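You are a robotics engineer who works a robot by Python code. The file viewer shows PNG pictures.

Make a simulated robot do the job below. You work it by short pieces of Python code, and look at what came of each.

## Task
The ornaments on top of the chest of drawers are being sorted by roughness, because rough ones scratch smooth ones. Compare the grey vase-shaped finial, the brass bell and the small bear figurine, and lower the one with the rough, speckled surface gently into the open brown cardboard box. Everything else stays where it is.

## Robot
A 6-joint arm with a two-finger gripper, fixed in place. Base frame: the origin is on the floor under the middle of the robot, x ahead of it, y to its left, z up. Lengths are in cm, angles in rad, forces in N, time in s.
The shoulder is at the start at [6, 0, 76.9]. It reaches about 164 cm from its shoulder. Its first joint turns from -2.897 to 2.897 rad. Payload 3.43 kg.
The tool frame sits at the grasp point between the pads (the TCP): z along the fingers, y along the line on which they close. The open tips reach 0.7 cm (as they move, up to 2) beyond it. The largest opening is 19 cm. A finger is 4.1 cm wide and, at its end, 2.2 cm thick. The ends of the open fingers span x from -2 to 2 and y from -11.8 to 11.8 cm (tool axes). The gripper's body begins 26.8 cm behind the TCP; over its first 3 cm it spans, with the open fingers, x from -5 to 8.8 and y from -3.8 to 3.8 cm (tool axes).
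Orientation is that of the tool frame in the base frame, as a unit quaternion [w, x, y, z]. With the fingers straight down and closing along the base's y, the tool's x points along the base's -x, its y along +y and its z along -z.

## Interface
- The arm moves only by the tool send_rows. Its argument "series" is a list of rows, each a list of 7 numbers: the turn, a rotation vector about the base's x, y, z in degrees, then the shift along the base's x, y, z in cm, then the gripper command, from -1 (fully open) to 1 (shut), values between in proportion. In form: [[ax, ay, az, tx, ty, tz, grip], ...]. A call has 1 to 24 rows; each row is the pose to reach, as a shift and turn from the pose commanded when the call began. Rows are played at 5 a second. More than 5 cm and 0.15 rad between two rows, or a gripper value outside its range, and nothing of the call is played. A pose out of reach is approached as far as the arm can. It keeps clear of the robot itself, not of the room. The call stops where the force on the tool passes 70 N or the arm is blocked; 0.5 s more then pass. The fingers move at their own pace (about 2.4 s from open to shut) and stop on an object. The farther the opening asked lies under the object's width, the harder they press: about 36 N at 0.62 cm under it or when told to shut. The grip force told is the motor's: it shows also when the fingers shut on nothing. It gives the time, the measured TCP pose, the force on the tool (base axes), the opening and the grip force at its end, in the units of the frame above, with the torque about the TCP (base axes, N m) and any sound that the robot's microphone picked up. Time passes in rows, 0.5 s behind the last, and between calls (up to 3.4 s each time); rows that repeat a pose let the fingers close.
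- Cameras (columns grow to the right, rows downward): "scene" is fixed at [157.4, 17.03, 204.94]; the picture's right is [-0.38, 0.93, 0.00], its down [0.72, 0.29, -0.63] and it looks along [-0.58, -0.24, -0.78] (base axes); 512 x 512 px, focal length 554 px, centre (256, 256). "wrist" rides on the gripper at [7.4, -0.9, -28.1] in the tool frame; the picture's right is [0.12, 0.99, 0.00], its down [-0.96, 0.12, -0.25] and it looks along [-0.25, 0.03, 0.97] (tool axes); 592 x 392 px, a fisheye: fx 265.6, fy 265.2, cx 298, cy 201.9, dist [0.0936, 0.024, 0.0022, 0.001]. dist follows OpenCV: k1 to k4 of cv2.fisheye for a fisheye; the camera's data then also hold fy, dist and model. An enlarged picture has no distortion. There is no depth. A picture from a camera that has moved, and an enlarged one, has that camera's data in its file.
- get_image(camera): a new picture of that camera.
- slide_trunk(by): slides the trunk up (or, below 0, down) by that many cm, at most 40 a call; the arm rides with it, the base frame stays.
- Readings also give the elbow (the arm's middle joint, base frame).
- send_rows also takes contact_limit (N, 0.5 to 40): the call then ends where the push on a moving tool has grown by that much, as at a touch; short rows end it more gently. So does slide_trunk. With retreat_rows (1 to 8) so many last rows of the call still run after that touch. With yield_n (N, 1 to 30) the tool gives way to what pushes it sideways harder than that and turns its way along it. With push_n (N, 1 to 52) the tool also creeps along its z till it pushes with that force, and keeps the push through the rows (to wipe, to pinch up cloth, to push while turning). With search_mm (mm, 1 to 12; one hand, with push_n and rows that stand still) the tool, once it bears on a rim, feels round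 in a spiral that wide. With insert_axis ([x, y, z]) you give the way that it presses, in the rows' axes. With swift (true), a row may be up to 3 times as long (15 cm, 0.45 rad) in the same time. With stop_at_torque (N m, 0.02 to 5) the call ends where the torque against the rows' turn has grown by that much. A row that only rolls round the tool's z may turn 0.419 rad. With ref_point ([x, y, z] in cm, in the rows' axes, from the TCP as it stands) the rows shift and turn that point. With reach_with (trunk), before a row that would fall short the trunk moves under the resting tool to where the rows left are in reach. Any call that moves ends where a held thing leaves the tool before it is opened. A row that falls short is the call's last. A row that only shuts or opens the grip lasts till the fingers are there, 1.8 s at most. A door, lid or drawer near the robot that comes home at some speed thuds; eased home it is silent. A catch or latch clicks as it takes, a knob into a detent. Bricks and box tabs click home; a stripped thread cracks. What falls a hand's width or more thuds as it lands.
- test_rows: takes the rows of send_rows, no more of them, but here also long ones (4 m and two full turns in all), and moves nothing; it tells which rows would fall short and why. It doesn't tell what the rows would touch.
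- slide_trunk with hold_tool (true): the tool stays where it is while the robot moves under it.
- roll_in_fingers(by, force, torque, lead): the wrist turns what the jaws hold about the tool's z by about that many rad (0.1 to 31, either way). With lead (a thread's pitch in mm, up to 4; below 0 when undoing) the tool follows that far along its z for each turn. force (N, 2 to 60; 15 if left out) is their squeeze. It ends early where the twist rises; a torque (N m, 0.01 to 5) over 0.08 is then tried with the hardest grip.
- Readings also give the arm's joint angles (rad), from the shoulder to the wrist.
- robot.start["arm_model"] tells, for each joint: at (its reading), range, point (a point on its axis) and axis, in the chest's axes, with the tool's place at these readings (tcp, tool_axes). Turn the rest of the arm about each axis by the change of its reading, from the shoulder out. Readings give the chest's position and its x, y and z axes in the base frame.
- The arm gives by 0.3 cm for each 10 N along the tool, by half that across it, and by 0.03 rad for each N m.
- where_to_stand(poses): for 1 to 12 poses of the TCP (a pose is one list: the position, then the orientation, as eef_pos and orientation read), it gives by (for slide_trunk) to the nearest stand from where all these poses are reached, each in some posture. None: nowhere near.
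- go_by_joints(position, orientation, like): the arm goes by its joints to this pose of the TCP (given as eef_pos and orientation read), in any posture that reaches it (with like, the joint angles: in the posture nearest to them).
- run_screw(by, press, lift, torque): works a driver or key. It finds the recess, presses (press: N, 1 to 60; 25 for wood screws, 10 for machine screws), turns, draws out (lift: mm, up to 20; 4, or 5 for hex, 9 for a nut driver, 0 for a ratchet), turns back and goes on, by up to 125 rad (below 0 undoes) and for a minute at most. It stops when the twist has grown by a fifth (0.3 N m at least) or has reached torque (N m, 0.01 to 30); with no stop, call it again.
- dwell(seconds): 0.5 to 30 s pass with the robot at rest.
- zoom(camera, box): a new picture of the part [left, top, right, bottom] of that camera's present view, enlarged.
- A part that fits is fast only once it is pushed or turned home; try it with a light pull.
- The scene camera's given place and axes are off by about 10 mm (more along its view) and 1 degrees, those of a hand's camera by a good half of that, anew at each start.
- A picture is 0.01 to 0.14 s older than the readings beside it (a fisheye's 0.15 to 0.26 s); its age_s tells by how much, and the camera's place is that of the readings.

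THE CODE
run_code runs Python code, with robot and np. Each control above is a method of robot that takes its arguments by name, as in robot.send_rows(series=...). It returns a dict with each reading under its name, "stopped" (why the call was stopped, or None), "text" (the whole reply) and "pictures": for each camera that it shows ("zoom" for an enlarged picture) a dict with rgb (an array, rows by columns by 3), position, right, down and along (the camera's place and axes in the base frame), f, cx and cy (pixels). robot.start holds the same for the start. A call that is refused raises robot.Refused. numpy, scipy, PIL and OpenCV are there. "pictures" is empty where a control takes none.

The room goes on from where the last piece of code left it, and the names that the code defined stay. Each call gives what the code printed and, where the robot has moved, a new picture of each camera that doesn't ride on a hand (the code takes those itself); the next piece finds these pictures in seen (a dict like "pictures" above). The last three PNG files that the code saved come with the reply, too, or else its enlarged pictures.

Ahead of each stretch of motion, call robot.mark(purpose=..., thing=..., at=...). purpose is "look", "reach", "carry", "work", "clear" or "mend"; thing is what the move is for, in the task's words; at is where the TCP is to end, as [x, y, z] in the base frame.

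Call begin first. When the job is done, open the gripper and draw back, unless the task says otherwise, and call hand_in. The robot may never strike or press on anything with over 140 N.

Request:
begin()

```text
The code runs in /workdir/runs/start0.
time: 0.0
eef_pos: [69.3, 26.77, 122.44]
orientation: [0.0, 0.0, 1.0, 0.0]
wrist_force: [0.0, -0.2, -0.5]
ft_torque: [-0.02, 0.01, -0.03]
opening: 19.02
grip_force: 0.0
joint angles: [-0.4, 0.234, 0.0, 1.047, 0.0, 1.862, 0.4]
elbow: [25.15, 7.99, 144.42]
trunk travel left (down, up): [-14.4, 9.6]
chest position: [0.01, 0.05, 76.89]
chest axes: [[1.0, 0.0, -0.0001], [0.0, 1.0, -0.0001], [0.0001, 0.0001, 1.0]]
at 0 s; pictures: scene
```

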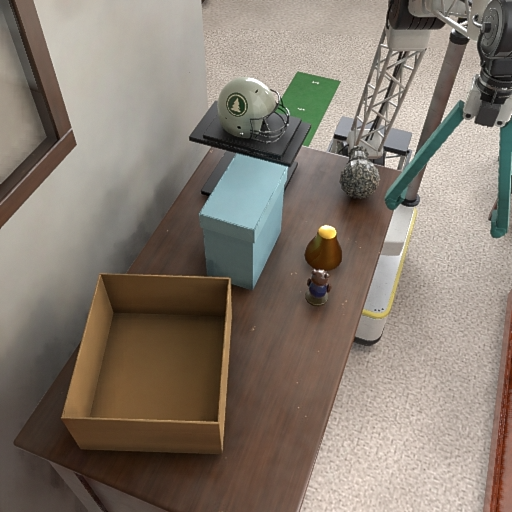

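```python
from PIL import Image
import json
def sv(p,n): Image.fromarray(p['rgb']).save(n)
def cam(p): return {k:v for k,v in p.items() if k!='rgb'}
print({k:v for k,v in robot.start.items() if k not in ('pictures','text')})
s0=robot.start['pictures']['scene']; print(cam(s0))
z1=robot.zoom(camera='scene',box=[315,125,405,215])['pictures']['zoom']; sv(z1,'z1.png'); print(cam(z1), z1['rgb'].shape)
z2=robot.zoom(camera='scene',box=[275,220,365,310])['pictures']['zoom']; sv(z2,'z2.png')
w0=robot.get_image(camera='wrist')['pictures']['wrist']; sv(w0,'w0.png'); print(cam(w0))
```

```text
{'stopped': None, 'time': 0.0, 'eef_pos': [69.3, 26.77, 122.44], 'orientation': [0.0, 0.0, 1.0, 0.0], 'wrist_force': [0.0, -0.2, -0.5], 'ft_torque': [-0.02, 0.01, -0.03], 'opening': 19.02, 'grip_force': 0.0, 'joint angles': [-0.4, 0.234, 0.0, 1.047, 0.0, 1.862, 0.4], 'elbow': [25.15, 7.99, 144.42], 'trunk travel left (down, up)': [-14.4, 9.6], 'chest position': [0.01, 0.05, 76.89], 'chest axes': [[1.0, 0.0, -0.0001], [0.0, 1.0, -0.0001], [0.0001, 0.0001, 1.0]], 'arm_model': {'at': [-0.39916, 0.23335, 0.0, 1.0465, -0.00017, 1.86192, 0.39916], 'range': [[-2.86234, 2.86234], [-1.46608, 2.05949], [0.0, 0.0], [0.03491, 2.56563], [-2.86234, 2.86234], [-2.00713, 2.00713], [-3.00197, 3.00197]], 'point': [[6.0, -0.01, -21.43], [6.0, -0.01, 0.01], [10.52, 1.89, 20.66], [25.33, 8.14, 67.76], [38.54, 13.71, 77.02], [69.29, 26.68, 87.02], [69.3, 26.68, 80.02]], 'axis': [[0.0001, 0.0001, -1.0], [-0.3887, 0.9214, 0.0001], [0.0, 0.0, 0.0], [-0.3887, 0.9214, 0.0001], [0.8826, 0.3723, 0.2871], [-0.3886, 0.9214, 0.0], [0.0001, 0.0001, -1.0]], 'slides': [False, False, False, False, False, False, False], 'tcp': [69.3, 26.68, 45.52], 'tool_axes': [[-1.0, -0.0001, -0.0001], [-0.0001, 1.0, 0.0001], [0.0001, 0.0001,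 -1.0]]}}
{'position': array([157.4 ,  17.03, 204.94]), 'right': array([-0.3797,  0.9251,  0.    ]), 'down': array([ 0.7174,  0.2945, -0.6314]), 'along': array([-0.5841, -0.2397, -0.7755]), 'f': 553.6, 'cx': 256.0, 'cy': 256.0, 'age_s': 0.027}
{'position': array([157.4 ,  17.03, 204.94]), 'right': array([-0.3797,  0.9251,  0.    ]), 'down': array([ 0.7174,  0.2945, -0.6314]), 'along': array([-0.5841, -0.2397, -0.7755]), 'f': 3149.2, 'cx': -335.6, 'cy': 745.2, 'age_s': 0.027} (512, 512, 3)
{'position': array([ 61.91,  25.74, 150.35]), 'right': array([-0.1192,  0.9929,  0.0012]), 'down': array([0.9622, 0.1153, 0.2468]), 'along': array([ 0.2448,  0.0305, -0.9691]), 'f': 265.6, 'cx': 298.0, 'cy': 201.9, 'fy': 265.2, 'dist': array([0.0936, 0.024 , 0.0022, 0.001 ]), 'model': 'fisheye', 'age_s': 0.205}
at 0 s; pictures: z1.png, z2.png, w0.png
```

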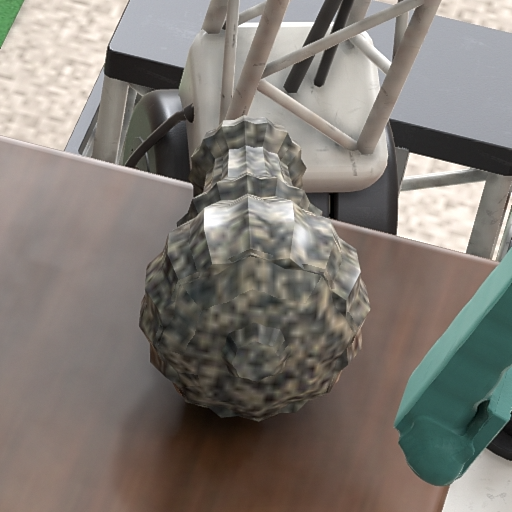

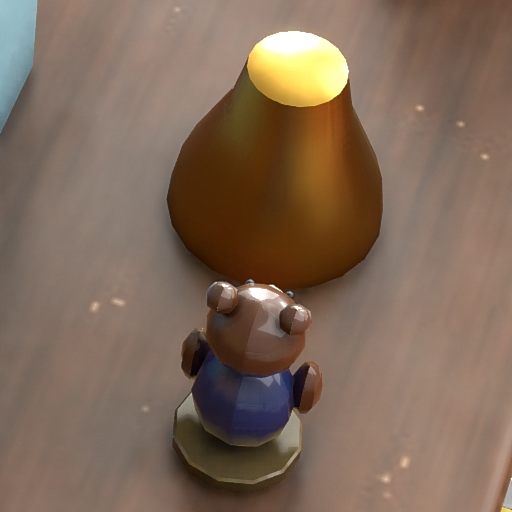

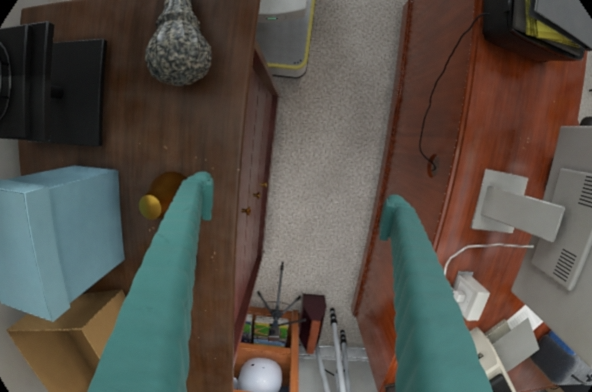

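```python
z3=robot.zoom(camera='wrist',box=[120,0,240,120])['pictures']['zoom']; sv(z3,'z3.png'); print(cam(z3), z3['rgb'].shape)
z4=robot.zoom(camera='wrist',box=[0,0,330,392])['pictures']['zoom']; sv(z4,'z4.png'); print(cam(z4), z4['rgb'].shape)
z5=robot.zoom(camera='scene',box=[30,240,270,480])['pictures']['zoom']; sv(z5,'z5.png'); print(cam(z5), z5['rgb'].shape)
```

```text
{'position': array([ 61.91,  25.74, 150.35]), 'right': array([-0.1192,  0.9929,  0.0012]), 'down': array([0.9622, 0.1153, 0.2468]), 'along': array([ 0.2448,  0.0305, -0.9691]), 'f': 881.0, 'cx': 780.0, 'cy': 873.3, 'age_s': 0.205} (592, 592, 3)
{'position': array([ 61.91,  25.74, 150.35]), 'right': array([-0.1192,  0.9929,  0.0012]), 'down': array([0.9622, 0.1153, 0.2468]), 'along': array([ 0.2448,  0.0305, -0.9691]), 'f': 138.0, 'cx': 295.8, 'cy': 295.8, 'age_s': 0.205} (592, 592, 3)
{'position': array([157.4 ,  17.03, 204.94]), 'right': array([-0.3797,  0.9251,  0.    ]), 'down': array([ 0.7174,  0.2945, -0.6314]), 'along': array([-0.5841, -0.2397, -0.7755]), 'f': 1180.9, 'cx': 482.1, 'cy': 34.1, 'age_s': 0.027} (512, 512, 3)
at 0 s; pictures: z3.png, z4.png, z5.png
```

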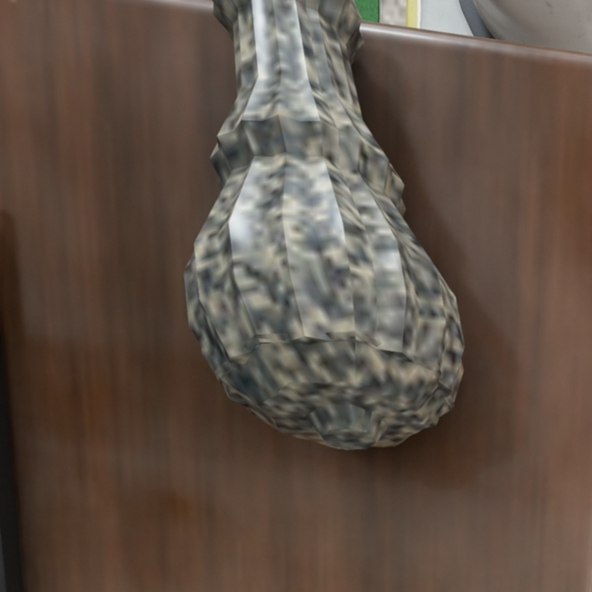

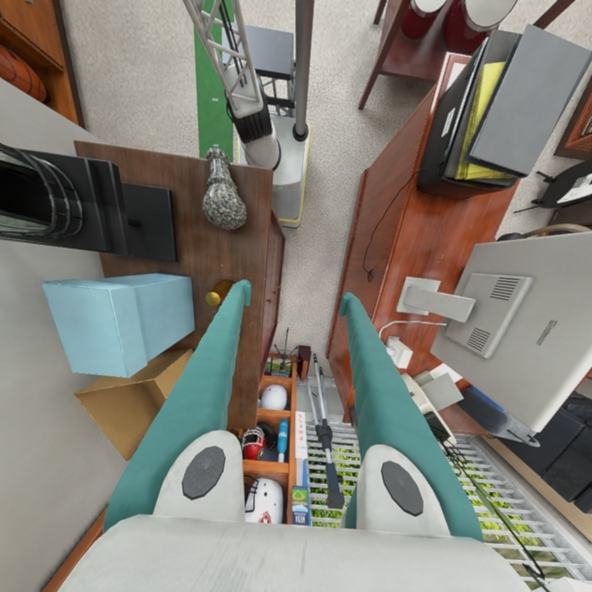

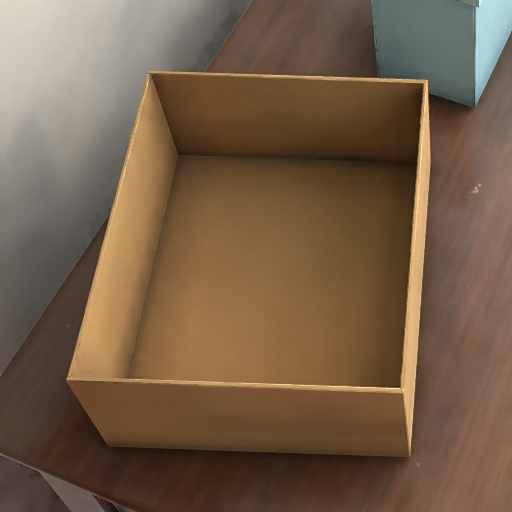

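```python
import cv2
def ray(p,u,v):
    if p.get('model')=='fisheye':
        K=np.array([[p['f'],0,p['cx']],[0,p['fy'],p['cy']],[0,0,1]])
        x,y=cv2.fisheye.undistortPoints(np.array([[[u,v]]],float),K,np.array(p['dist']))[0,0]
    else:
        x,y=(u-p['cx'])/p['f'],(v-p['cy'])/p['f']
    d=x*np.array(p['right'])+y*np.array(p['down'])+np.array(p['along'])
    return np.array(p['position'],float),d/np.linalg.norm(d)
def proj(p,X):
    d=np.array(X,float)-p['position']; c=np.array([d@p['right'],d@p['down'],d@p['along']])
    if p.get('model')=='fisheye':
        K=np.array([[p['f'],0,p['cx']],[0,p['fy'],p['cy']],[0,0,1]])
        return cv2.fisheye.distortPoints((c[:2]/c[2]).reshape(1,1,2),K,np.array(p['dist']))[0,0]
    return np.array([p['cx']+p['f']*c[0]/c[2],p['cy']+p['f']*c[1]/c[2]])
def tri(*rs):
    A=np.zeros((3,3));b=np.zeros(3)
    for o,d in rs:
        M=np.eye(3)-np.outer(d,d);A+=M;b+=M@o
    X=np.linalg.solve(A,b)
    return X.round(2),[round(float(np.linalg.norm(np.cross(X-o,d))),2) for o,d in rs]
def onz(r,z):
    o,d=r; return (o+d*(z-o[2])/d[2]).round(2)
z6=robot.zoom(camera='wrist',box=[90,0,290,100])['pictures']['zoom']; sv(z6,'z6.png'); print(cam(z6), z6['rgb'].shape)
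z7=robot.zoom(camera='wrist',box=[0,160,200,360])['pictures']['zoom']; sv(z7,'z7.png'); print(cam(z7), z7['rgb'].shape)
z8=robot.zoom(camera='scene',box=[180,70,420,310])['pictures']['zoom']; sv(z8,'z8.png'); print(cam(z8), z8['rgb'].shape)
```

```text
{'position': array([ 61.91,  25.74, 150.35]), 'right': array([-0.1192,  0.9929,  0.0012]), 'down': array([0.9622, 0.1153, 0.2468]), 'along': array([ 0.2448,  0.0305, -0.9691]), 'f': 570.9, 'cx': 609.7, 'cy': 706.0, 'age_s': 0.205} (592, 592, 3)
{'position': array([ 61.91,  25.74, 150.35]), 'right': array([-0.1192,  0.9929,  0.0012]), 'down': array([0.9622, 0.1153, 0.2468]), 'along': array([ 0.2448,  0.0305, -0.9691]), 'f': 437.6, 'cx': 759.7, 'cy': 142.3, 'age_s': 0.205} (592, 592, 3)
{'position': array([157.4 ,  17.03, 204.94]), 'right': array([-0.3797,  0.9251,  0.    ]), 'down': array([ 0.7174,  0.2945, -0.6314]), 'along': array([-0.5841, -0.2397, -0.7755]), 'f': 1180.9, 'cx': 162.1, 'cy': 396.8, 'age_s': 0.027} (512, 512, 3)
at 0 s; pictures: z6.png, z7.png, z8.png
```

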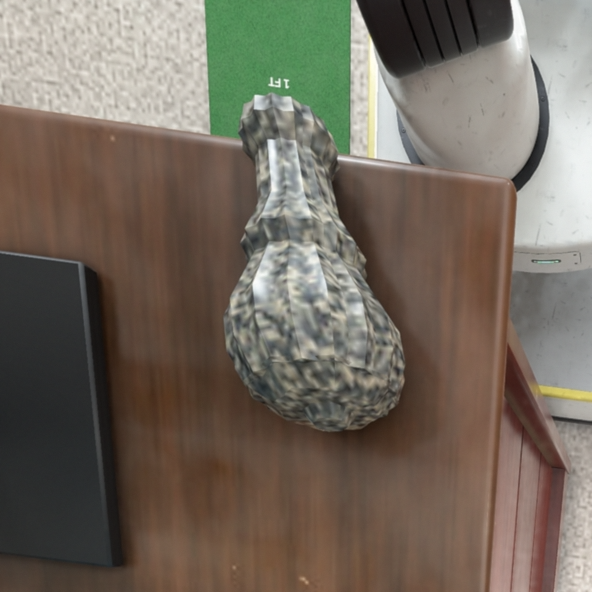

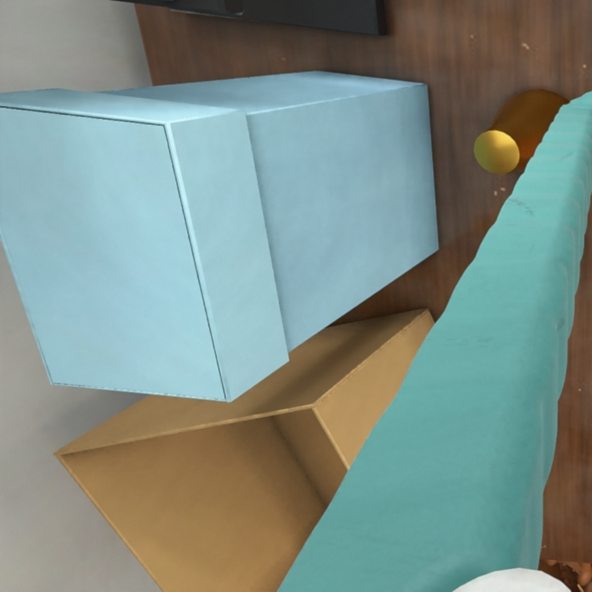

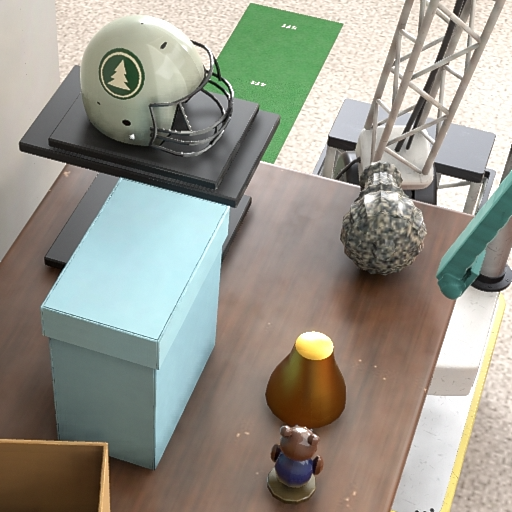

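```python
pairs={'belltop':(z8,(314,346),z7,(496,151)),
'bb1':(z8,(154,469),z7,(438,248)),'bb2':(z8,(215,345),z7,(427,85)),
'bt1':(z8,(158,338),z7,(227,401)),'bt2':(z8,(227,205),z7,(167,124)),'bt3':(z8,(42,307),z7,(52,384)),
'br1':(z5,(427,81),z7,(313,405)),'br2':(z5,(149,72),z7,(55,454)),
'sp':(z8,(243,434),z7,(499,191)),
'fin_end':(z1,(256,352),z3,(345,425)),
'fin_neck_top':(z1,(245,118),z6,(274,94)),
'fin_bulge':(z1,(247,195),z6,(286,243)),
}
for k,(a,pa,b,pb) in pairs.items(): print(k,tri(ray(a,*pa),ray(b,*pb)))
```

```text
belltop (array([ 75.27,   1.54, 111.43]), [1.25, 1.25])
bb1 (array([ 91.02, -10.28, 103.37]), [1.17, 1.17])
bb2 (array([ 71.64, -10.84, 102.53]), [1.12, 1.12])
bt1 (array([ 91.69,  -9.8 , 124.96]), [0.91, 0.91])
bt2 (array([ 71.58, -10.76, 124.07]), [0.77, 0.77])
bt3 (array([ 91.82, -21.67, 124.75]), [0.59, 0.59])
br1 (array([ 99.47, -11.62, 117.82]), [0.89, 0.89])
br2 (array([108.13, -36.16, 117.79]), [0.57, 0.57])
sp (array([ 82.95,  -3.11, 103.18]), [1.28, 1.28])
fin_end (array([ 54.07,   3.9 , 107.29]), [1.39, 1.39])
fin_neck_top (array([ 32.99,  -2.04, 102.26]), [1.37, 1.37])
fin_bulge (array([ 43.45,   0.59, 106.41]), [1.56, 1.56])
at 0 s; pictures: none, as the robot has not moved
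```

```python
from PIL import ImageDraw
T=np.array([69.3,26.77,122.44])
def overlay(p,pts,name,lines=None,scale=1):
    im=Image.fromarray(p['rgb']).resize((p['rgb'].shape[1]*scale,p['rgb'].shape[0]*scale),Image.LANCZOS); d=ImageDraw.Draw(im)
    for X in pts:
        u,v=proj(p,X)*scale; d.ellipse([u-2,v-2,u+2,v+2],outline='red')
    for L in (lines or []):
        d.line([tuple(proj(p,X)*scale) for X in L],fill='yellow')
    im.save(name)
tips=[T+[a,s*b,-0.7] for a in(-2,0,2) for b in (9.5,11.8) for s in(-1,1)]
z9=robot.zoom(camera='scene',box=[372,120,512,260])['pictures']['zoom']; overlay(z9,tips,'o1.png',scale=2)
z10=robot.zoom(camera='wrist',box=[170,100,430,300])['pictures']['zoom']; overlay(z10,tips,'o2.png',scale=2)
```

```text
at 0 s; pictures: o1.png, o2.png
```

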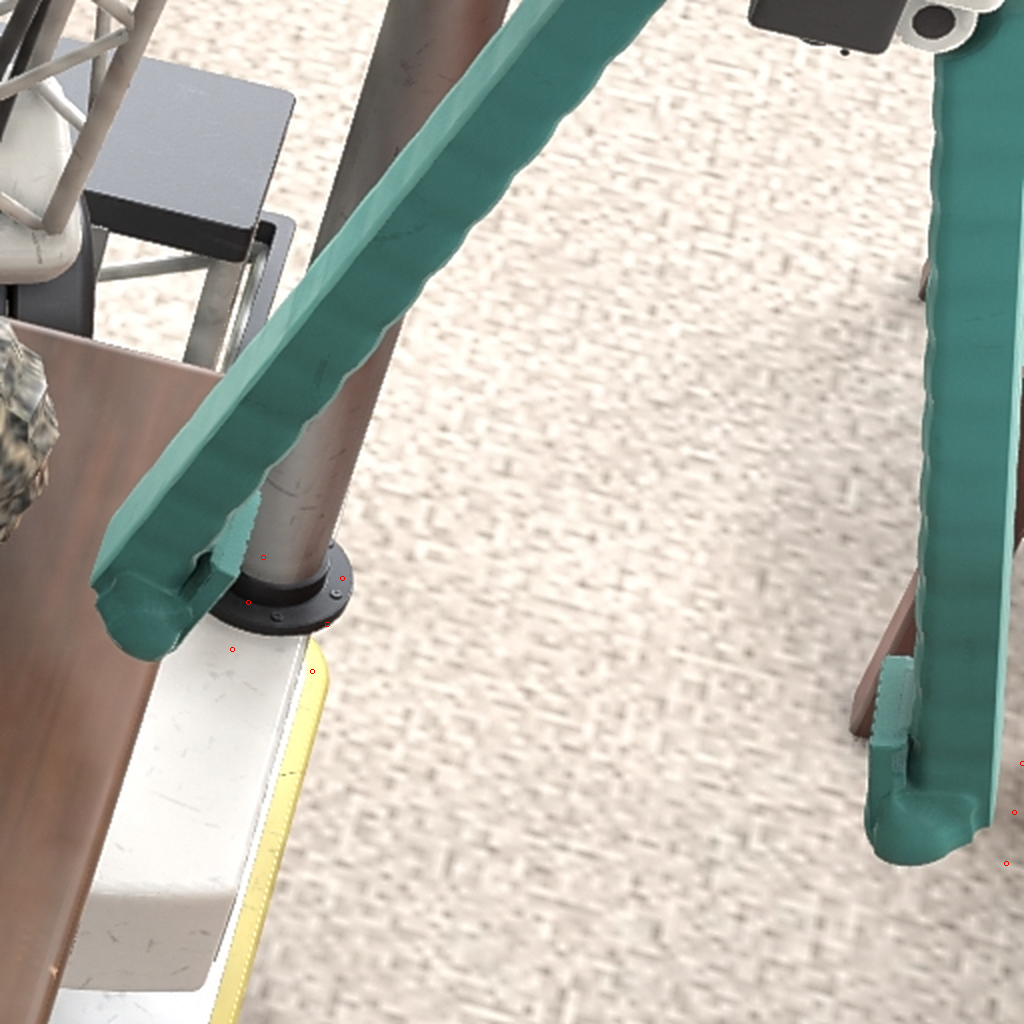

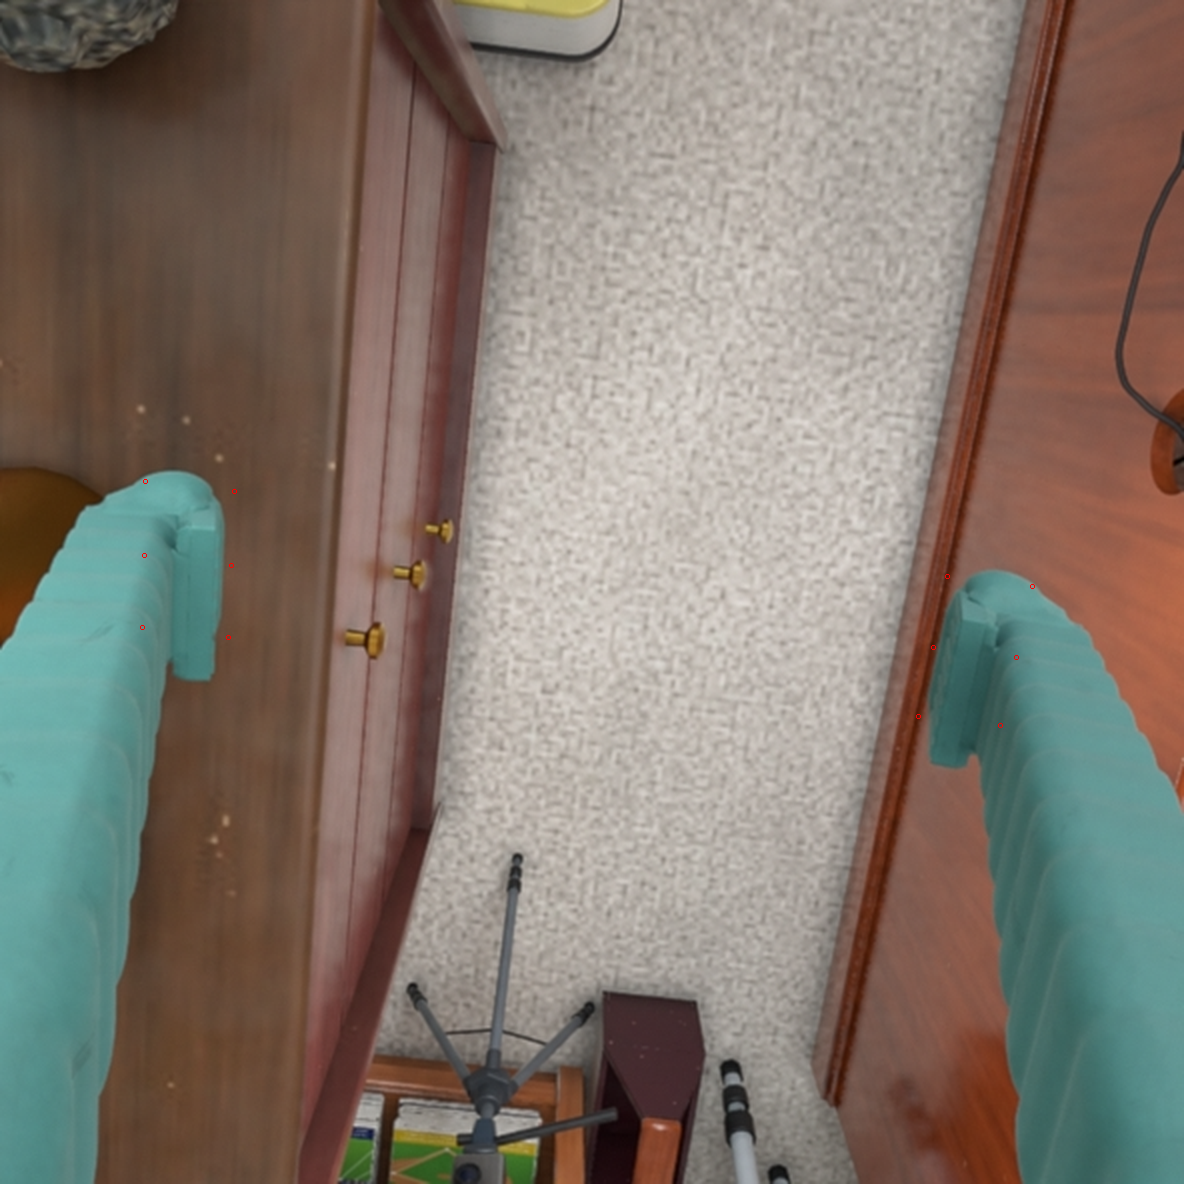

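```python
from scipy.optimize import least_squares
from scipy.spatial.transform import Rotation as Rot
def adj(p,d):
    q=dict(p); R=Rot.from_rotvec(d[3:6]).as_matrix()
    q['position']=np.array(p['position'])+d[:3]
    for k in('right','down','along'): q[k]=R@np.array(p[k])
    return q
P={'belltop':(z2,(298,68),z7,(496,151)),
'bb1':(z8,(154,469),z7,(438,248)),'bb2':(z8,(215,345),z7,(427,85)),
'bt1':(z8,(158,338),z7,(227,401)),'bt2':(z8,(227,205),z7,(167,124)),'bt3':(z8,(42,307),z7,(52,384)),
'br1':(z5,(427,81),z7,(313,405)),'br2':(z5,(149,72),z7,(55,454)),
'sp':(z2,(107,305),z7,(499,191)),
's1':(z2,(420,108),z10,(70.5,204.5)),'s2':(z2,(461,124),z10,(93,210)),'s3':(z2,(485,157),z10,(109.5,228.5)),
's4':(z2,(404,463),z10,(113,410.5)),'s5':(z2,(387,479),z10,(107,420)),
}
names=list(P); onplane=['bb1','bb2','sp','s1','s2','s3','s4','s5']
X0=np.array([tri(ray(a,*pa),ray(b,*pb))[0] for a,pa,b,pb in P.values()])
def res(x):
    ds,dw,zt=x[:6],x[6:12],x[12]; X=x[13:].reshape(-1,3); r=[]
    r+=list(ds[:3]/1.0)+list(ds[3:]/0.0175)+list(dw[:3]/0.4)+list(dw[3:]/0.008)
    for n,Xi in zip(names,X):
        a,pa,b,pb=P[n]
        r+=list((proj(adj(a,ds),Xi)-pa)/a['f']/0.0012)+list((proj(adj(b,dw),Xi)-pb)/2.0)
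        if n in onplane: r.append((Xi[2]-zt)/0.05)
    D=dict(zip(names,X))
    r+=[(D['bt1'][2]-D['bt2'][2])/.1,(D['bt1'][2]-D['bt3'][2])/.1,(D['br1'][2]-D['br2'][2])/.1]
    r+=list((proj(adj(z9,ds),T+[0,-9.5,-.7])-[93,312])/5)+list((proj(adj(z9,ds),T+[0,9.5,-.7])-[434,408])/5)
    r+=list((proj(adj(z10,dw),T+[0,-9.5,-.7])-[114,281])/[3,6])+list((proj(adj(z10,dw),T+[0,9.5,-.7])-[470,323])/[3,6])
    return np.array(r)
sol=least_squares(res,np.r_[np.zeros(12),103,X0.ravel()]); x=sol.x; ds,dw,zt=x[:6],x[6:12],x[12]
print(ds.round(3),dw.round(3),zt,sol.cost); print(dict(zip(names,x[13:].reshape(-1,3).round(1).tolist())))
print(np.sqrt(np.diag(np.linalg.inv(sol.jac.T@sol.jac)))[:16].round(3))
for k,(a,pa,b,pb) in pairs.items(): print(k,tri(ray(adj(a,ds),*pa),ray(adj(b,dw),*pb)))
zr=x[13:].reshape(-1,3)[names.index('br1')][2]
for uv in [(427,81),(149,72),(68,379),(403,391)]: print('rim',onz(ray(adj(z5,ds),*uv),zr))
for uv in [(178,154),(107,446),(410,457)]: print('bot',onz(ray(adj(z5,ds),*uv),zt))
for uv in [(0,105),(515,180),(490,590)]: print('edge',onz(ray(adj(z6,dw),*uv),zt))
```

```text
[-0.596  0.75  -0.352  0.012  0.007 -0.022] [ 0.042 -0.02  -0.069 -0.001 -0.001  0.001] 105.44709061829171 4.210972515278213
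{'belltop': [74.7, 4.3, 113.8], 'bb1': [89.9, -7.4, 105.4], 'bb2': [71.4, -7.3, 105.5], 'bt1': [90.3, -7.1, 126.0], 'bt2': [71.1, -7.1, 126.0], 'bt3': [90.4, -18.4, 125.9], 'br1': [98.0, -9.0, 119.0], 'br2': [106.3, -32.8, 119.0], 'sp': [82.2, -0.4, 105.4], 's1': [67.5, 8.5, 105.4], 's2': [67.8, 10.4, 105.4], 's3': [69.1, 11.7, 105.4], 's4': [85.2, 12.7, 105.4], 's5': [86.2, 12.2, 105.4]}
[0.761 0.784 0.743 0.006 0.006 0.007 0.226 0.18  0.229 0.005 0.006 0.006
 0.381 0.275 0.239 0.368]
belltop (array([ 74.75,   4.31, 113.69]), [0.05, 0.05])
bb1 (array([ 89.88,  -7.41, 105.42]), [0.02, 0.02])
bb2 (array([ 71.39,  -7.29, 105.53]), [0.04, 0.04])
bt1 (array([ 90.26,  -7.04, 126.04]), [0.07, 0.07])
bt2 (array([ 71.08,  -7.13, 125.96]), [0.07, 0.07])
bt3 (array([ 90.4 , -18.45, 125.88]), [0.04, 0.04])
br1 (array([ 97.97,  -9.  , 119.02]), [0.04, 0.04])
br2 (array([106.32, -32.85, 118.98]), [0.02, 0.02])
sp (array([ 82.15,  -0.35, 105.45]), [0.03, 0.03])
fin_end (array([ 55.39,   7.23, 111.27]), [0.02, 0.02])
fin_neck_top (array([ 37.84,   2.75, 108.95]), [0.24, 0.24])
fin_bulge (array([ 46.35,   4.66, 111.61]), [0.31, 0.31])
rim [ 97.99  -8.96 119.02]
rim [106.36 -32.8  119.02]
rim [133.81 -23.18 119.02]
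rim [125.49   0.63 119.02]
bot [106.23 -32.74 105.45]
bot [133.99 -23.33 105.45]
bot [125.58   0.74 105.45]
edge [ 38.68 -16.32 105.45]
edge [ 38.7   16.65 105.45]
edge [ 65.26  16.85 105.45]
at 0 s; pictures: none, as the robot has not moved
```

```python
A=adj(z1,ds); B=adj(z6,dw)
# tangent-cone centres of bulb, collar and end flange
for n,(a1,a2,b1,b2) in {'bulb':((139,303),(370,307),(224,325),(405,368)),'flange':((190,162),(306,167),(239,128),(338,155))}.items():
    ra=(A['position'],ray(A,*a1)[1]+ray(A,*a2)[1]); ra=(ra[0],ra[1]/np.linalg.norm(ra[1]))
    rb=(B['position'],ray(B,*b1)[1]+ray(B,*b2)[1]); rb=(rb[0],rb[1]/np.linalg.norm(rb[1]))
    X,e=tri(ra,rb); print(n,X,e,[round(np.linalg.norm(np.cross(X-o,d)),2) for o,d in (ray(A,*a1),ray(A,*a2),ray(B,*b1),ray(B,*b2))])
Image.fromarray(z1['rgb']).resize((1024,1024),Image.LANCZOS).save('a.png')
Image.fromarray(z6['rgb'][60:460,120:520]).resize((1200,1200),Image.LANCZOS).save('b.png')
```

```text
bulb [ 51.39   6.28 110.24] [0.02, 0.02] [np.float64(4.97), np.float64(5.0), np.float64(5.01), np.float64(4.96)]
flange [ 39.78   3.42 108.11] [0.03, 0.03] [np.float64(2.7), np.float64(2.66), np.float64(2.63), np.float64(2.66)]
at 0 s; pictures: a.png, b.png
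```

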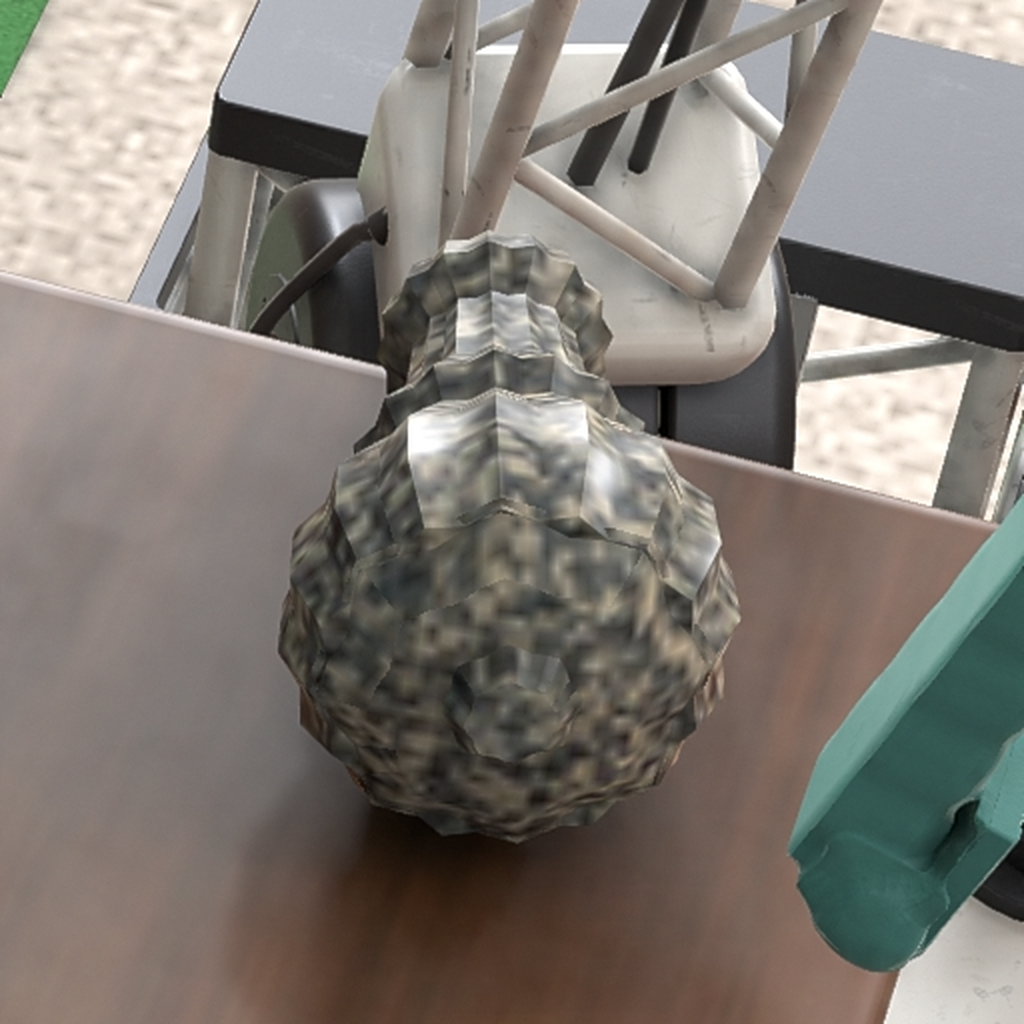

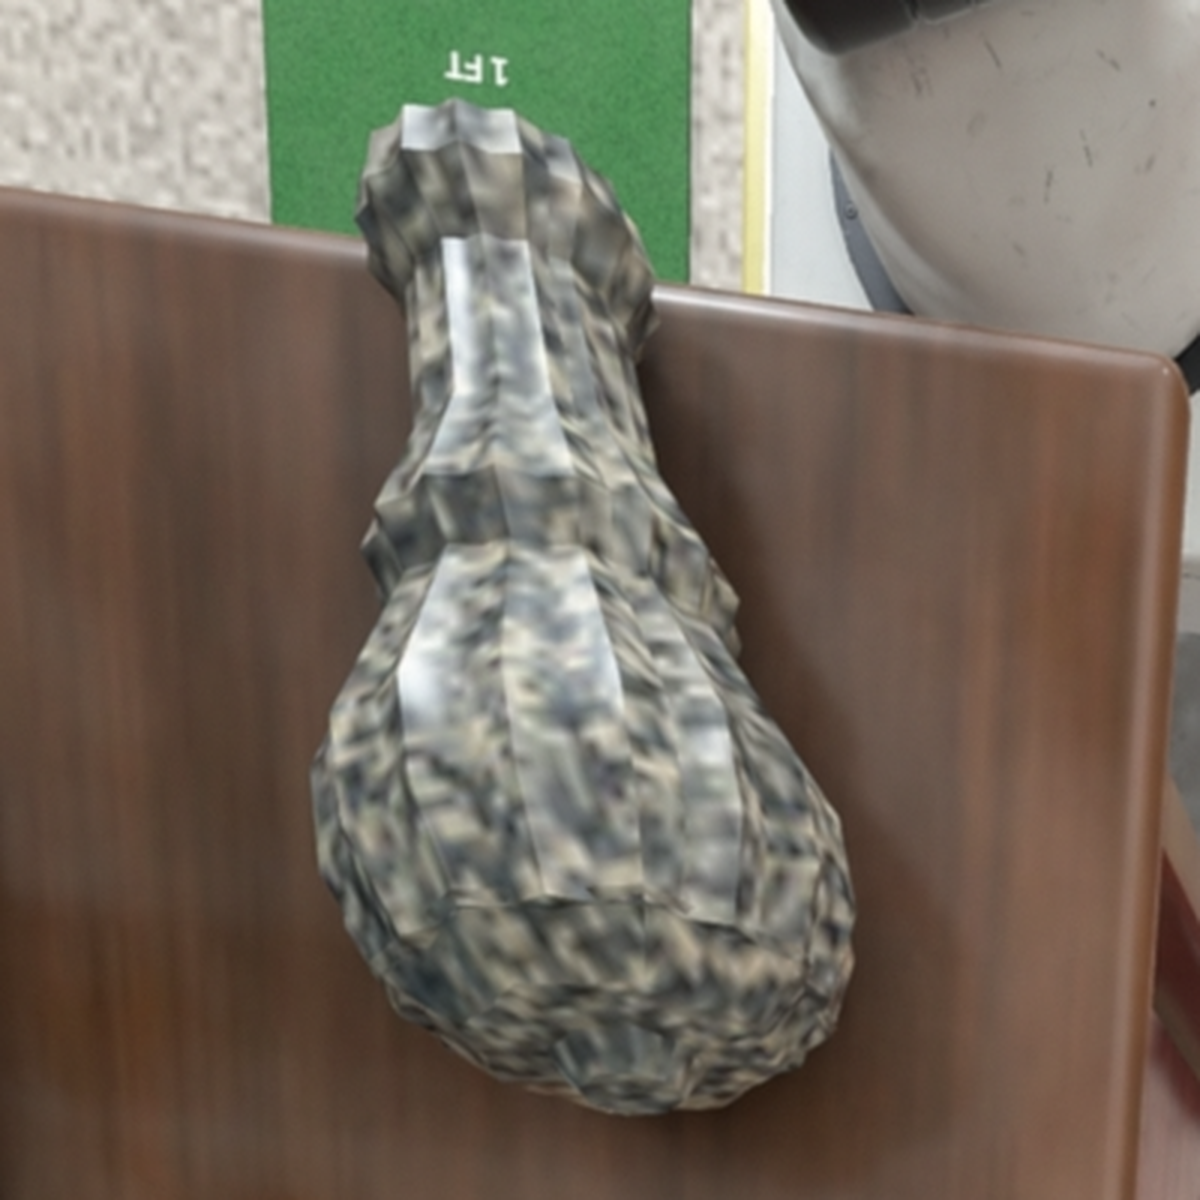

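```python
z11=robot.zoom(camera='scene',box=[180,65,320,205])['pictures']['zoom']; Image.fromarray(z11['rgb']).resize((1024,1024),Image.LANCZOS).save('a.png')
z12=robot.zoom(camera='wrist',box=[0,0,110,260])['pictures']['zoom']; Image.fromarray(z12['rgb']).resize((1184,1184),Image.LANCZOS).save('b.png'); print(cam(z12))
z13=robot.zoom(camera='scene',box=[312,0,512,200])['pictures']['zoom']; Image.fromarray(z13['rgb']).resize((1024,1024),Image.LANCZOS).save('c.png')
```

```text
{'position': array([ 61.91,  25.74, 150.35]), 'right': array([-0.1192,  0.9929,  0.0012]), 'down': array([0.9622, 0.1153, 0.2468]), 'along': array([ 0.2448,  0.0305, -0.9691]), 'f': 241.3, 'cx': 517.3, 'cy': 517.3, 'age_s': 0.205}
at 0 s; pictures: a.png, b.png, c.png
```

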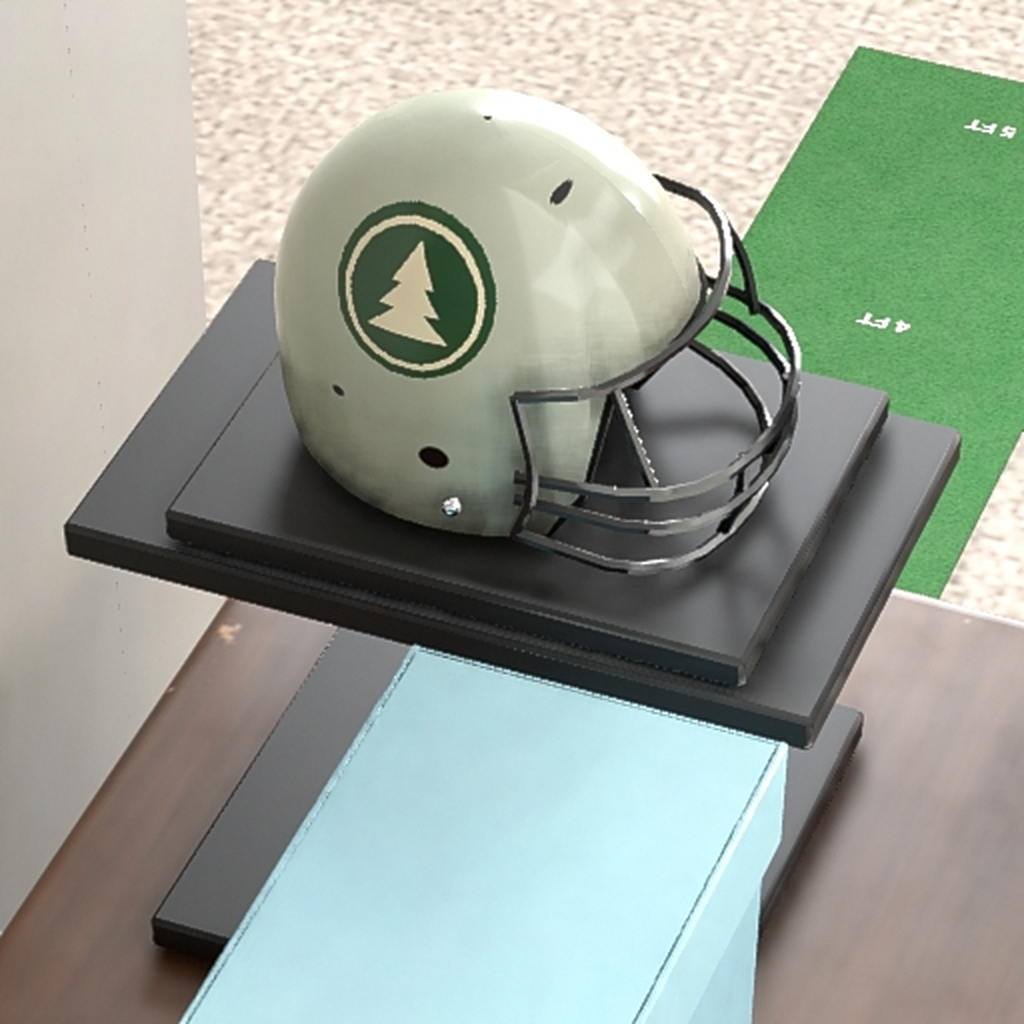

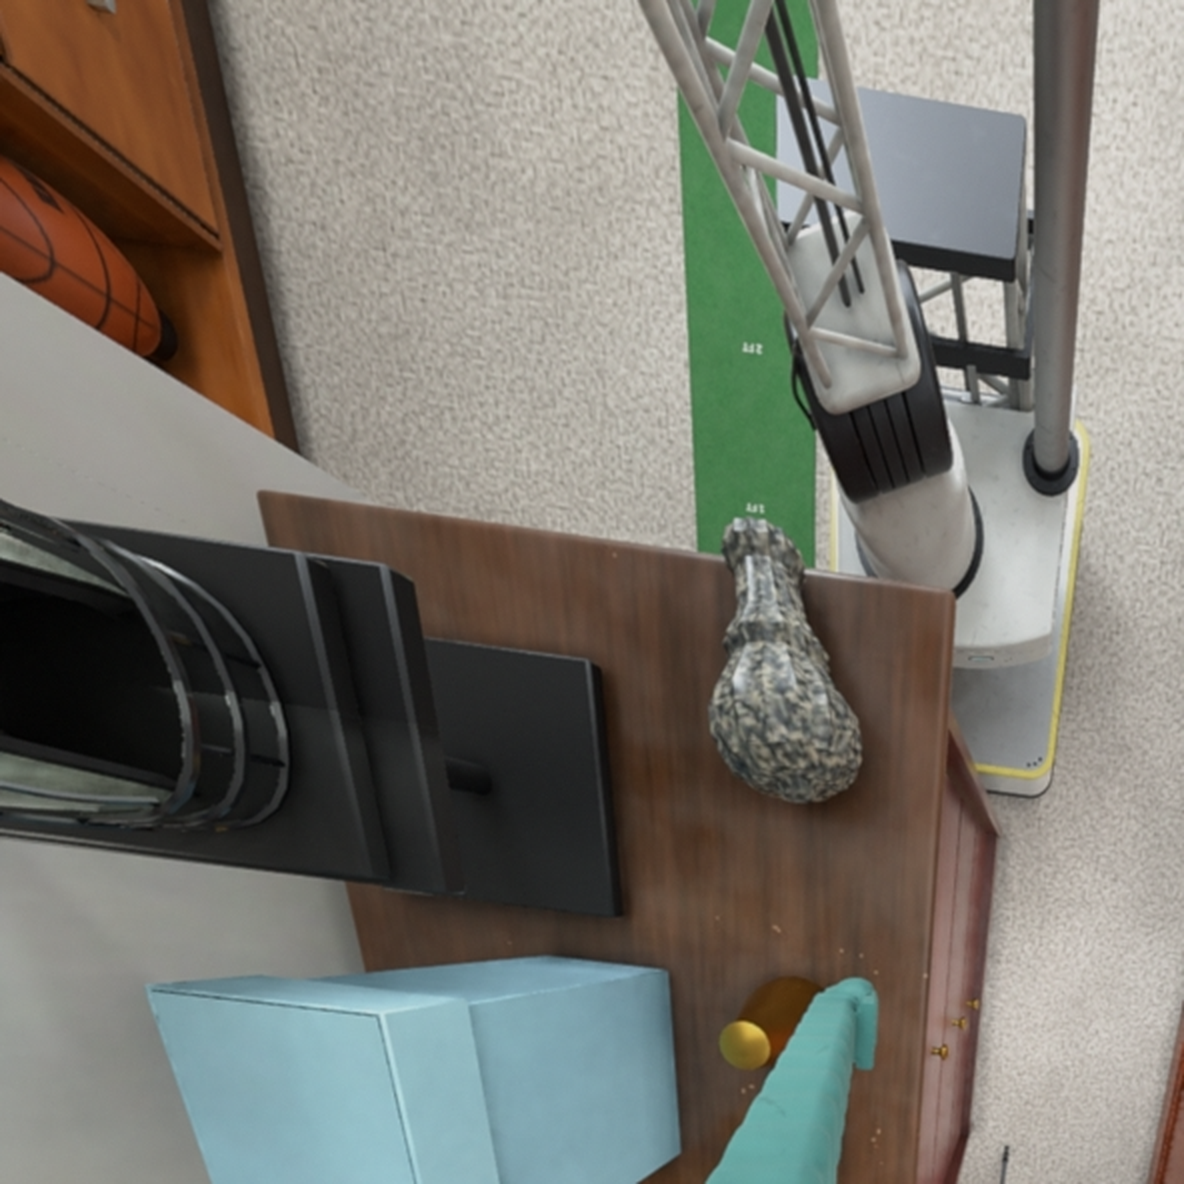

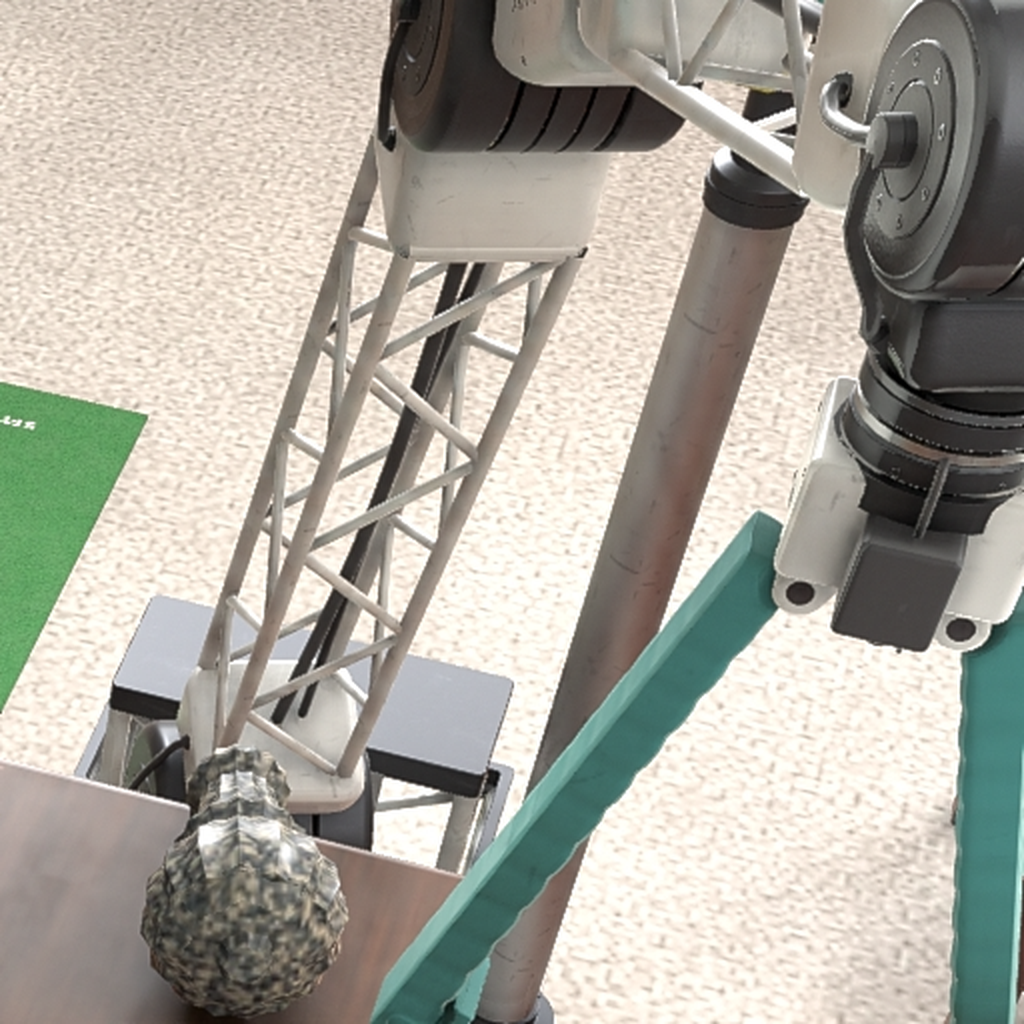

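```python
A=adj(z11,ds); B=adj(z12,dw)
for n,(a,b) in {'shelf -x':((957,432),(385,567)),'shelf +x':((808,722),(445,890)),'plinth -x':((886,396),(300,555)),'plinth +x':((742,666),(370,878)),
 'foot -x':((860,712),(588,660)),'mask top':((790,420),(183,700)),'mask low':((762,500),(280,715))}.items():
    print(n,tri(ray(A,a[0]/2,a[1]/2),ray(B,b[0]/2,b[1]/2)))
def onx(r,x):
    o,d=r; return (o+d*(x-o[0])/d[0]).round(1)
for uv in [(490,300),(490,88),(275,290),(700,290),(728,240),(800,380)]: print(uv,onx(ray(A,uv[0]/2,uv[1]/2),56))
for uv in [(0,500),(183,700)]: print(uv,onx(ray(B,uv[0]/2,uv[1]/2),56))
C=adj(z13,ds)
el=np.array([25.33,8.14,144.65]); print('elbow px',proj(C,el)*2,'px per cm',2*C['f']/((el-C['position'])@C['along']))
wr=np.array([69.3,26.7,163.9]); print('wrist px',proj(C,wr)*2,'px per cm',2*C['f']/((wr-C['position'])@C['along']))
```

```text
shelf -x (array([ 49.46,  -8.12, 121.42]), [0.03, 0.03])
shelf +x (array([ 64.85,  -8.07, 121.33]), [0.01, 0.01])
plinth -x (array([ 50.02, -10.52, 122.63]), [0.07, 0.07])
plinth +x (array([ 64.58, -10.41, 122.65]), [0.04, 0.04])
foot -x (array([ 47.31, -11.09, 106.59]), [0.02, 0.02])
mask top (array([ 57.66, -11.47, 126.71]), [0.03, 0.03])
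mask low (array([ 57.17, -12.39, 123.13]), [0.14, 0.14])
(490, 300) [ 56.  -22.1 127.1]
(490, 88) [ 56.  -22.1 134.7]
(275, 290) [ 56.  -29.6 125.5]
(700, 290) [ 56.  -15.1 129.4]
(728, 240) [ 56.  -14.3 131.4]
(800, 380) [ 56.  -11.7 127. ]
(0, 500) [ 56.    2.1 137.1]
(183, 700) [ 56.  -25.7 117.7]
elbow px [550.42436222 -16.55540064] px per cm 22.371149919035737
wrist px [1075.03188966  109.13366218] px per cm 34.73392228142004
at 0 s; pictures: none, as the robot has not moved
```

```python
R0=Rot.from_quat([0,1,0,0])
def Rt(yaw,tilt): return Rot.from_euler('z',yaw,degrees=True)*Rot.from_euler('y',-tilt,degrees=True)*R0
def quat(R): q=R.as_quat(); return [float(q[3]),*map(float,q[:3])]
def arm(p,R,zs):
    W=np.array(p)-41.5*R.as_matrix()[:,2]; S=np.array([6,0,zs]); d=W-S; r=np.hypot(*d[:2]); L=np.linalg.norm(d)
    a=np.arctan2(d[2],r)+np.arccos(min(1,(70.9**2+L*L-51.5**2)/(2*70.9*L)))
    E=S+70.9*np.r_[np.cos(a)*d[:2]/r,np.sin(a)]
    return S,E,W,L
obs={'top':([38.7,-37,0],[140,16.8,105.5]),'shelf':([49.4,-36,120],[64.9,-8.1,121.5]),'mask':([52,-30,122],[63,-11.4,128]),'helmet':([51,-30,122],[63.5,-14,134]),'blue':([71,-18.5,105],[90.5,-7,126.1])}
def dbox(P,b): return np.linalg.norm(np.maximum(0,np.maximum(np.array(b[0])-P,P-np.array(b[1]))),axis=-1)
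def clear(p,R,zs,half=8):
    S,E,W,L=arm(p,R,zs); t=np.linspace(0,1,40)[:,None]; M=R.as_matrix()
    parts={'upper':(S+(E-S)*t,7),'elbow':(E[None],9.5),'fore':(E+(W-E)*t,7),'cam':((p+M@[7,0,-28.5])[None],3.5),
     'fing':(np.vstack([p+(np.array([0,s*(half-1),1])*(1-t)+np.array([0,s*4,-27])*t)@M.T for s in(-1,1)]),2.3)}
    out={}
    for k,(P_,r) in parts.items():
        dd={n:dbox(P_,b).min()-r for n,b in obs.items() if not(k=='fing' and n=='top')}; n=min(dd,key=dd.get); out[k]=(n,round(float(dd[n]),1))
    return round(float(L),1),E.round(0).tolist(),out
for tilt in (25,30,35):
  for zs in (76.9,86.3):
    for yaw in (0,14):
      print(tilt,zs,yaw,'over',clear(np.array([117.5,-15,127.]),Rt(yaw,tilt),zs)[0],'down',clear(np.array([118,-15,110.6]),Rt(yaw,tilt),zs))
G=np.array([51.3,6.25,110.2])
print(clear(G,Rt(14,30),76.9,9.3))
print(robot.where_to_stand(poses=[[*map(float,G),*quat(Rt(14,30))],[117.5,-15,127.5,*quat(Rt(3,30))],[118,-15,110.6,*quat(Rt(3,30))]])['text'])
```

```text
25 76.9 0 over 129.4 down (119.3, [53.0, -7.0, 129.0], {'upper': ('shelf', -4.0), 'elbow': ('mask', -5.4), 'fore': ('mask', -2.9), 'cam': ('blue', 8.2), 'fing': ('blue', 16.1)})
25 76.9 14 over 130.3 down (120.3, [55.0, -10.0, 127.0], {'upper': ('shelf', -6.3), 'elbow': ('mask', -8.0), 'fore': ('mask', -5.9), 'cam': ('blue', 8.7), 'fing': ('blue', 15.4)})
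25 86.3 0 over 123.2 down (113.9, [50.0, -7.0, 141.0], {'upper': ('helmet', 2.3), 'elbow': ('helmet', 0.7), 'fore': ('helmet', 3.2), 'cam': ('blue', 8.2), 'fing': ('blue', 16.1)})
25 86.3 14 over 124.2 down (115.0, [51.0, -9.0, 140.0], {'upper': ('helmet', -0.3), 'elbow': ('helmet', -1.6), 'fore': ('helmet', 0.9), 'cam': ('blue', 8.7), 'fing': ('blue', 15.4)})
30 76.9 0 over 126.0 down (115.8, [48.0, -7.0, 134.0], {'upper': ('helmet', 0.7), 'elbow': ('helmet', -1.8), 'fore': ('helmet', -1.2), 'cam': ('blue', 5.7), 'fing': ('blue', 13.8)})
30 76.9 14 over 127.1 down (117.0, [50.0, -10.0, 132.0], {'upper': ('helmet', -2.3), 'elbow': ('helmet', -4.8), 'fore': ('helmet', -4.5), 'cam': ('blue', 6.2), 'fing': ('blue', 13.3)})
30 86.3 0 over 119.7 down (110.4, [46.0, -7.0, 144.0], {'upper': ('helmet', 5.3), 'elbow': ('helmet', 3.8), 'fore': ('helmet', 4.8), 'cam': ('blue', 5.7), 'fing': ('blue', 13.8)})
30 86.3 14 over 120.9 down (111.7, [48.0, -9.0, 143.0], {'upper': ('helmet', 2.8), 'elbow': ('helmet', 1.2), 'fore': ('helmet', 3.0), 'cam': ('blue', 6.2), 'fing': ('blue', 13.3)})
35 76.9 0 over 122.4 down (112.2, [44.0, -6.0, 136.0], {'upper': ('helmet', 3.5), 'elbow': ('helmet', 1.0), 'fore': ('helmet', -0.1), 'cam': ('blue', 3.1), 'fing': ('blue', 11.4)})
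35 76.9 14 over 123.8 down (113.7, [46.0, -9.0, 135.0], {'upper': ('helmet', 0.2), 'elbow': ('helmet', -2.3), 'fore': ('helmet', -3.2), 'cam': ('blue', 3.9), 'fing': ('blue', 11.0)})
35 86.3 0 over 116.2 down (106.8, [43.0, -6.0, 146.0], {'upper': ('helmet', 8.2), 'elbow': ('helmet', 6.7), 'fore': ('helmet', 5.2), 'cam': ('blue', 3.1), 'fing': ('blue', 11.4)})
35 86.3 14 over 117.6 down (108.3, [45.0, -9.0, 145.0], {'upper': ('helmet', 5.6), 'elbow': ('helmet', 4.1), 'fore': ('helmet', 3.9), 'cam': ('blue', 3.9), 'fing': ('blue', 11.0)})
(73.7, [-20.0, -1.0, 143.0], {'upper': ('top', 25.7), 'elbow': ('top', 60.2), 'fore': ('helmet', 20.8), 'cam': ('shelf', 18.9), 'fing': ('shelf', 4.7)})
by: None
at 0 s; pictures: scene
```

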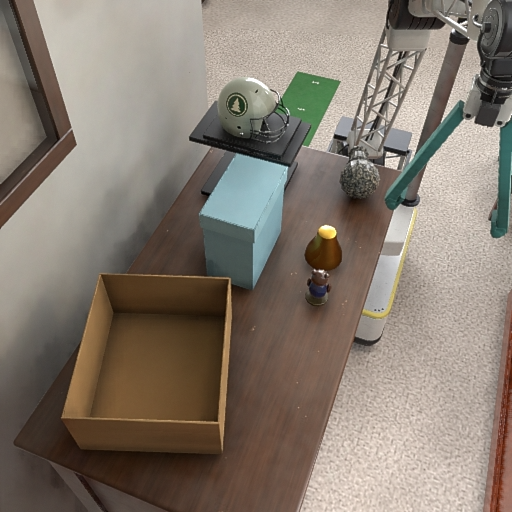

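```python
def wts(*ps): 
    r=robot.where_to_stand(poses=[[*map(float,p),*quat(R)] for p,R in ps]); return r['by']
for tilt in (20,25,30,35,40):
    print(tilt,'grasp',wts((G,Rt(14,tilt))),'over',[wts(([117,-14,127],Rt(y,tilt))) for y in(-15,0)],'down',[wts(([117,-14,110.6],Rt(y,tilt))) for y in (-15,0)])
```

```text
20 grasp 0.0 over [None, None] down [None, None]
25 grasp 0.0 over [None, None] down [None, None]
30 grasp 0.0 over [None, None] down [0.0, 0.0]
35 grasp 0.0 over [None, None] down [0.0, 0.0]
40 grasp 0.0 over [None, None] down [0.0, 0.0]
at 0 s; pictures: scene
```

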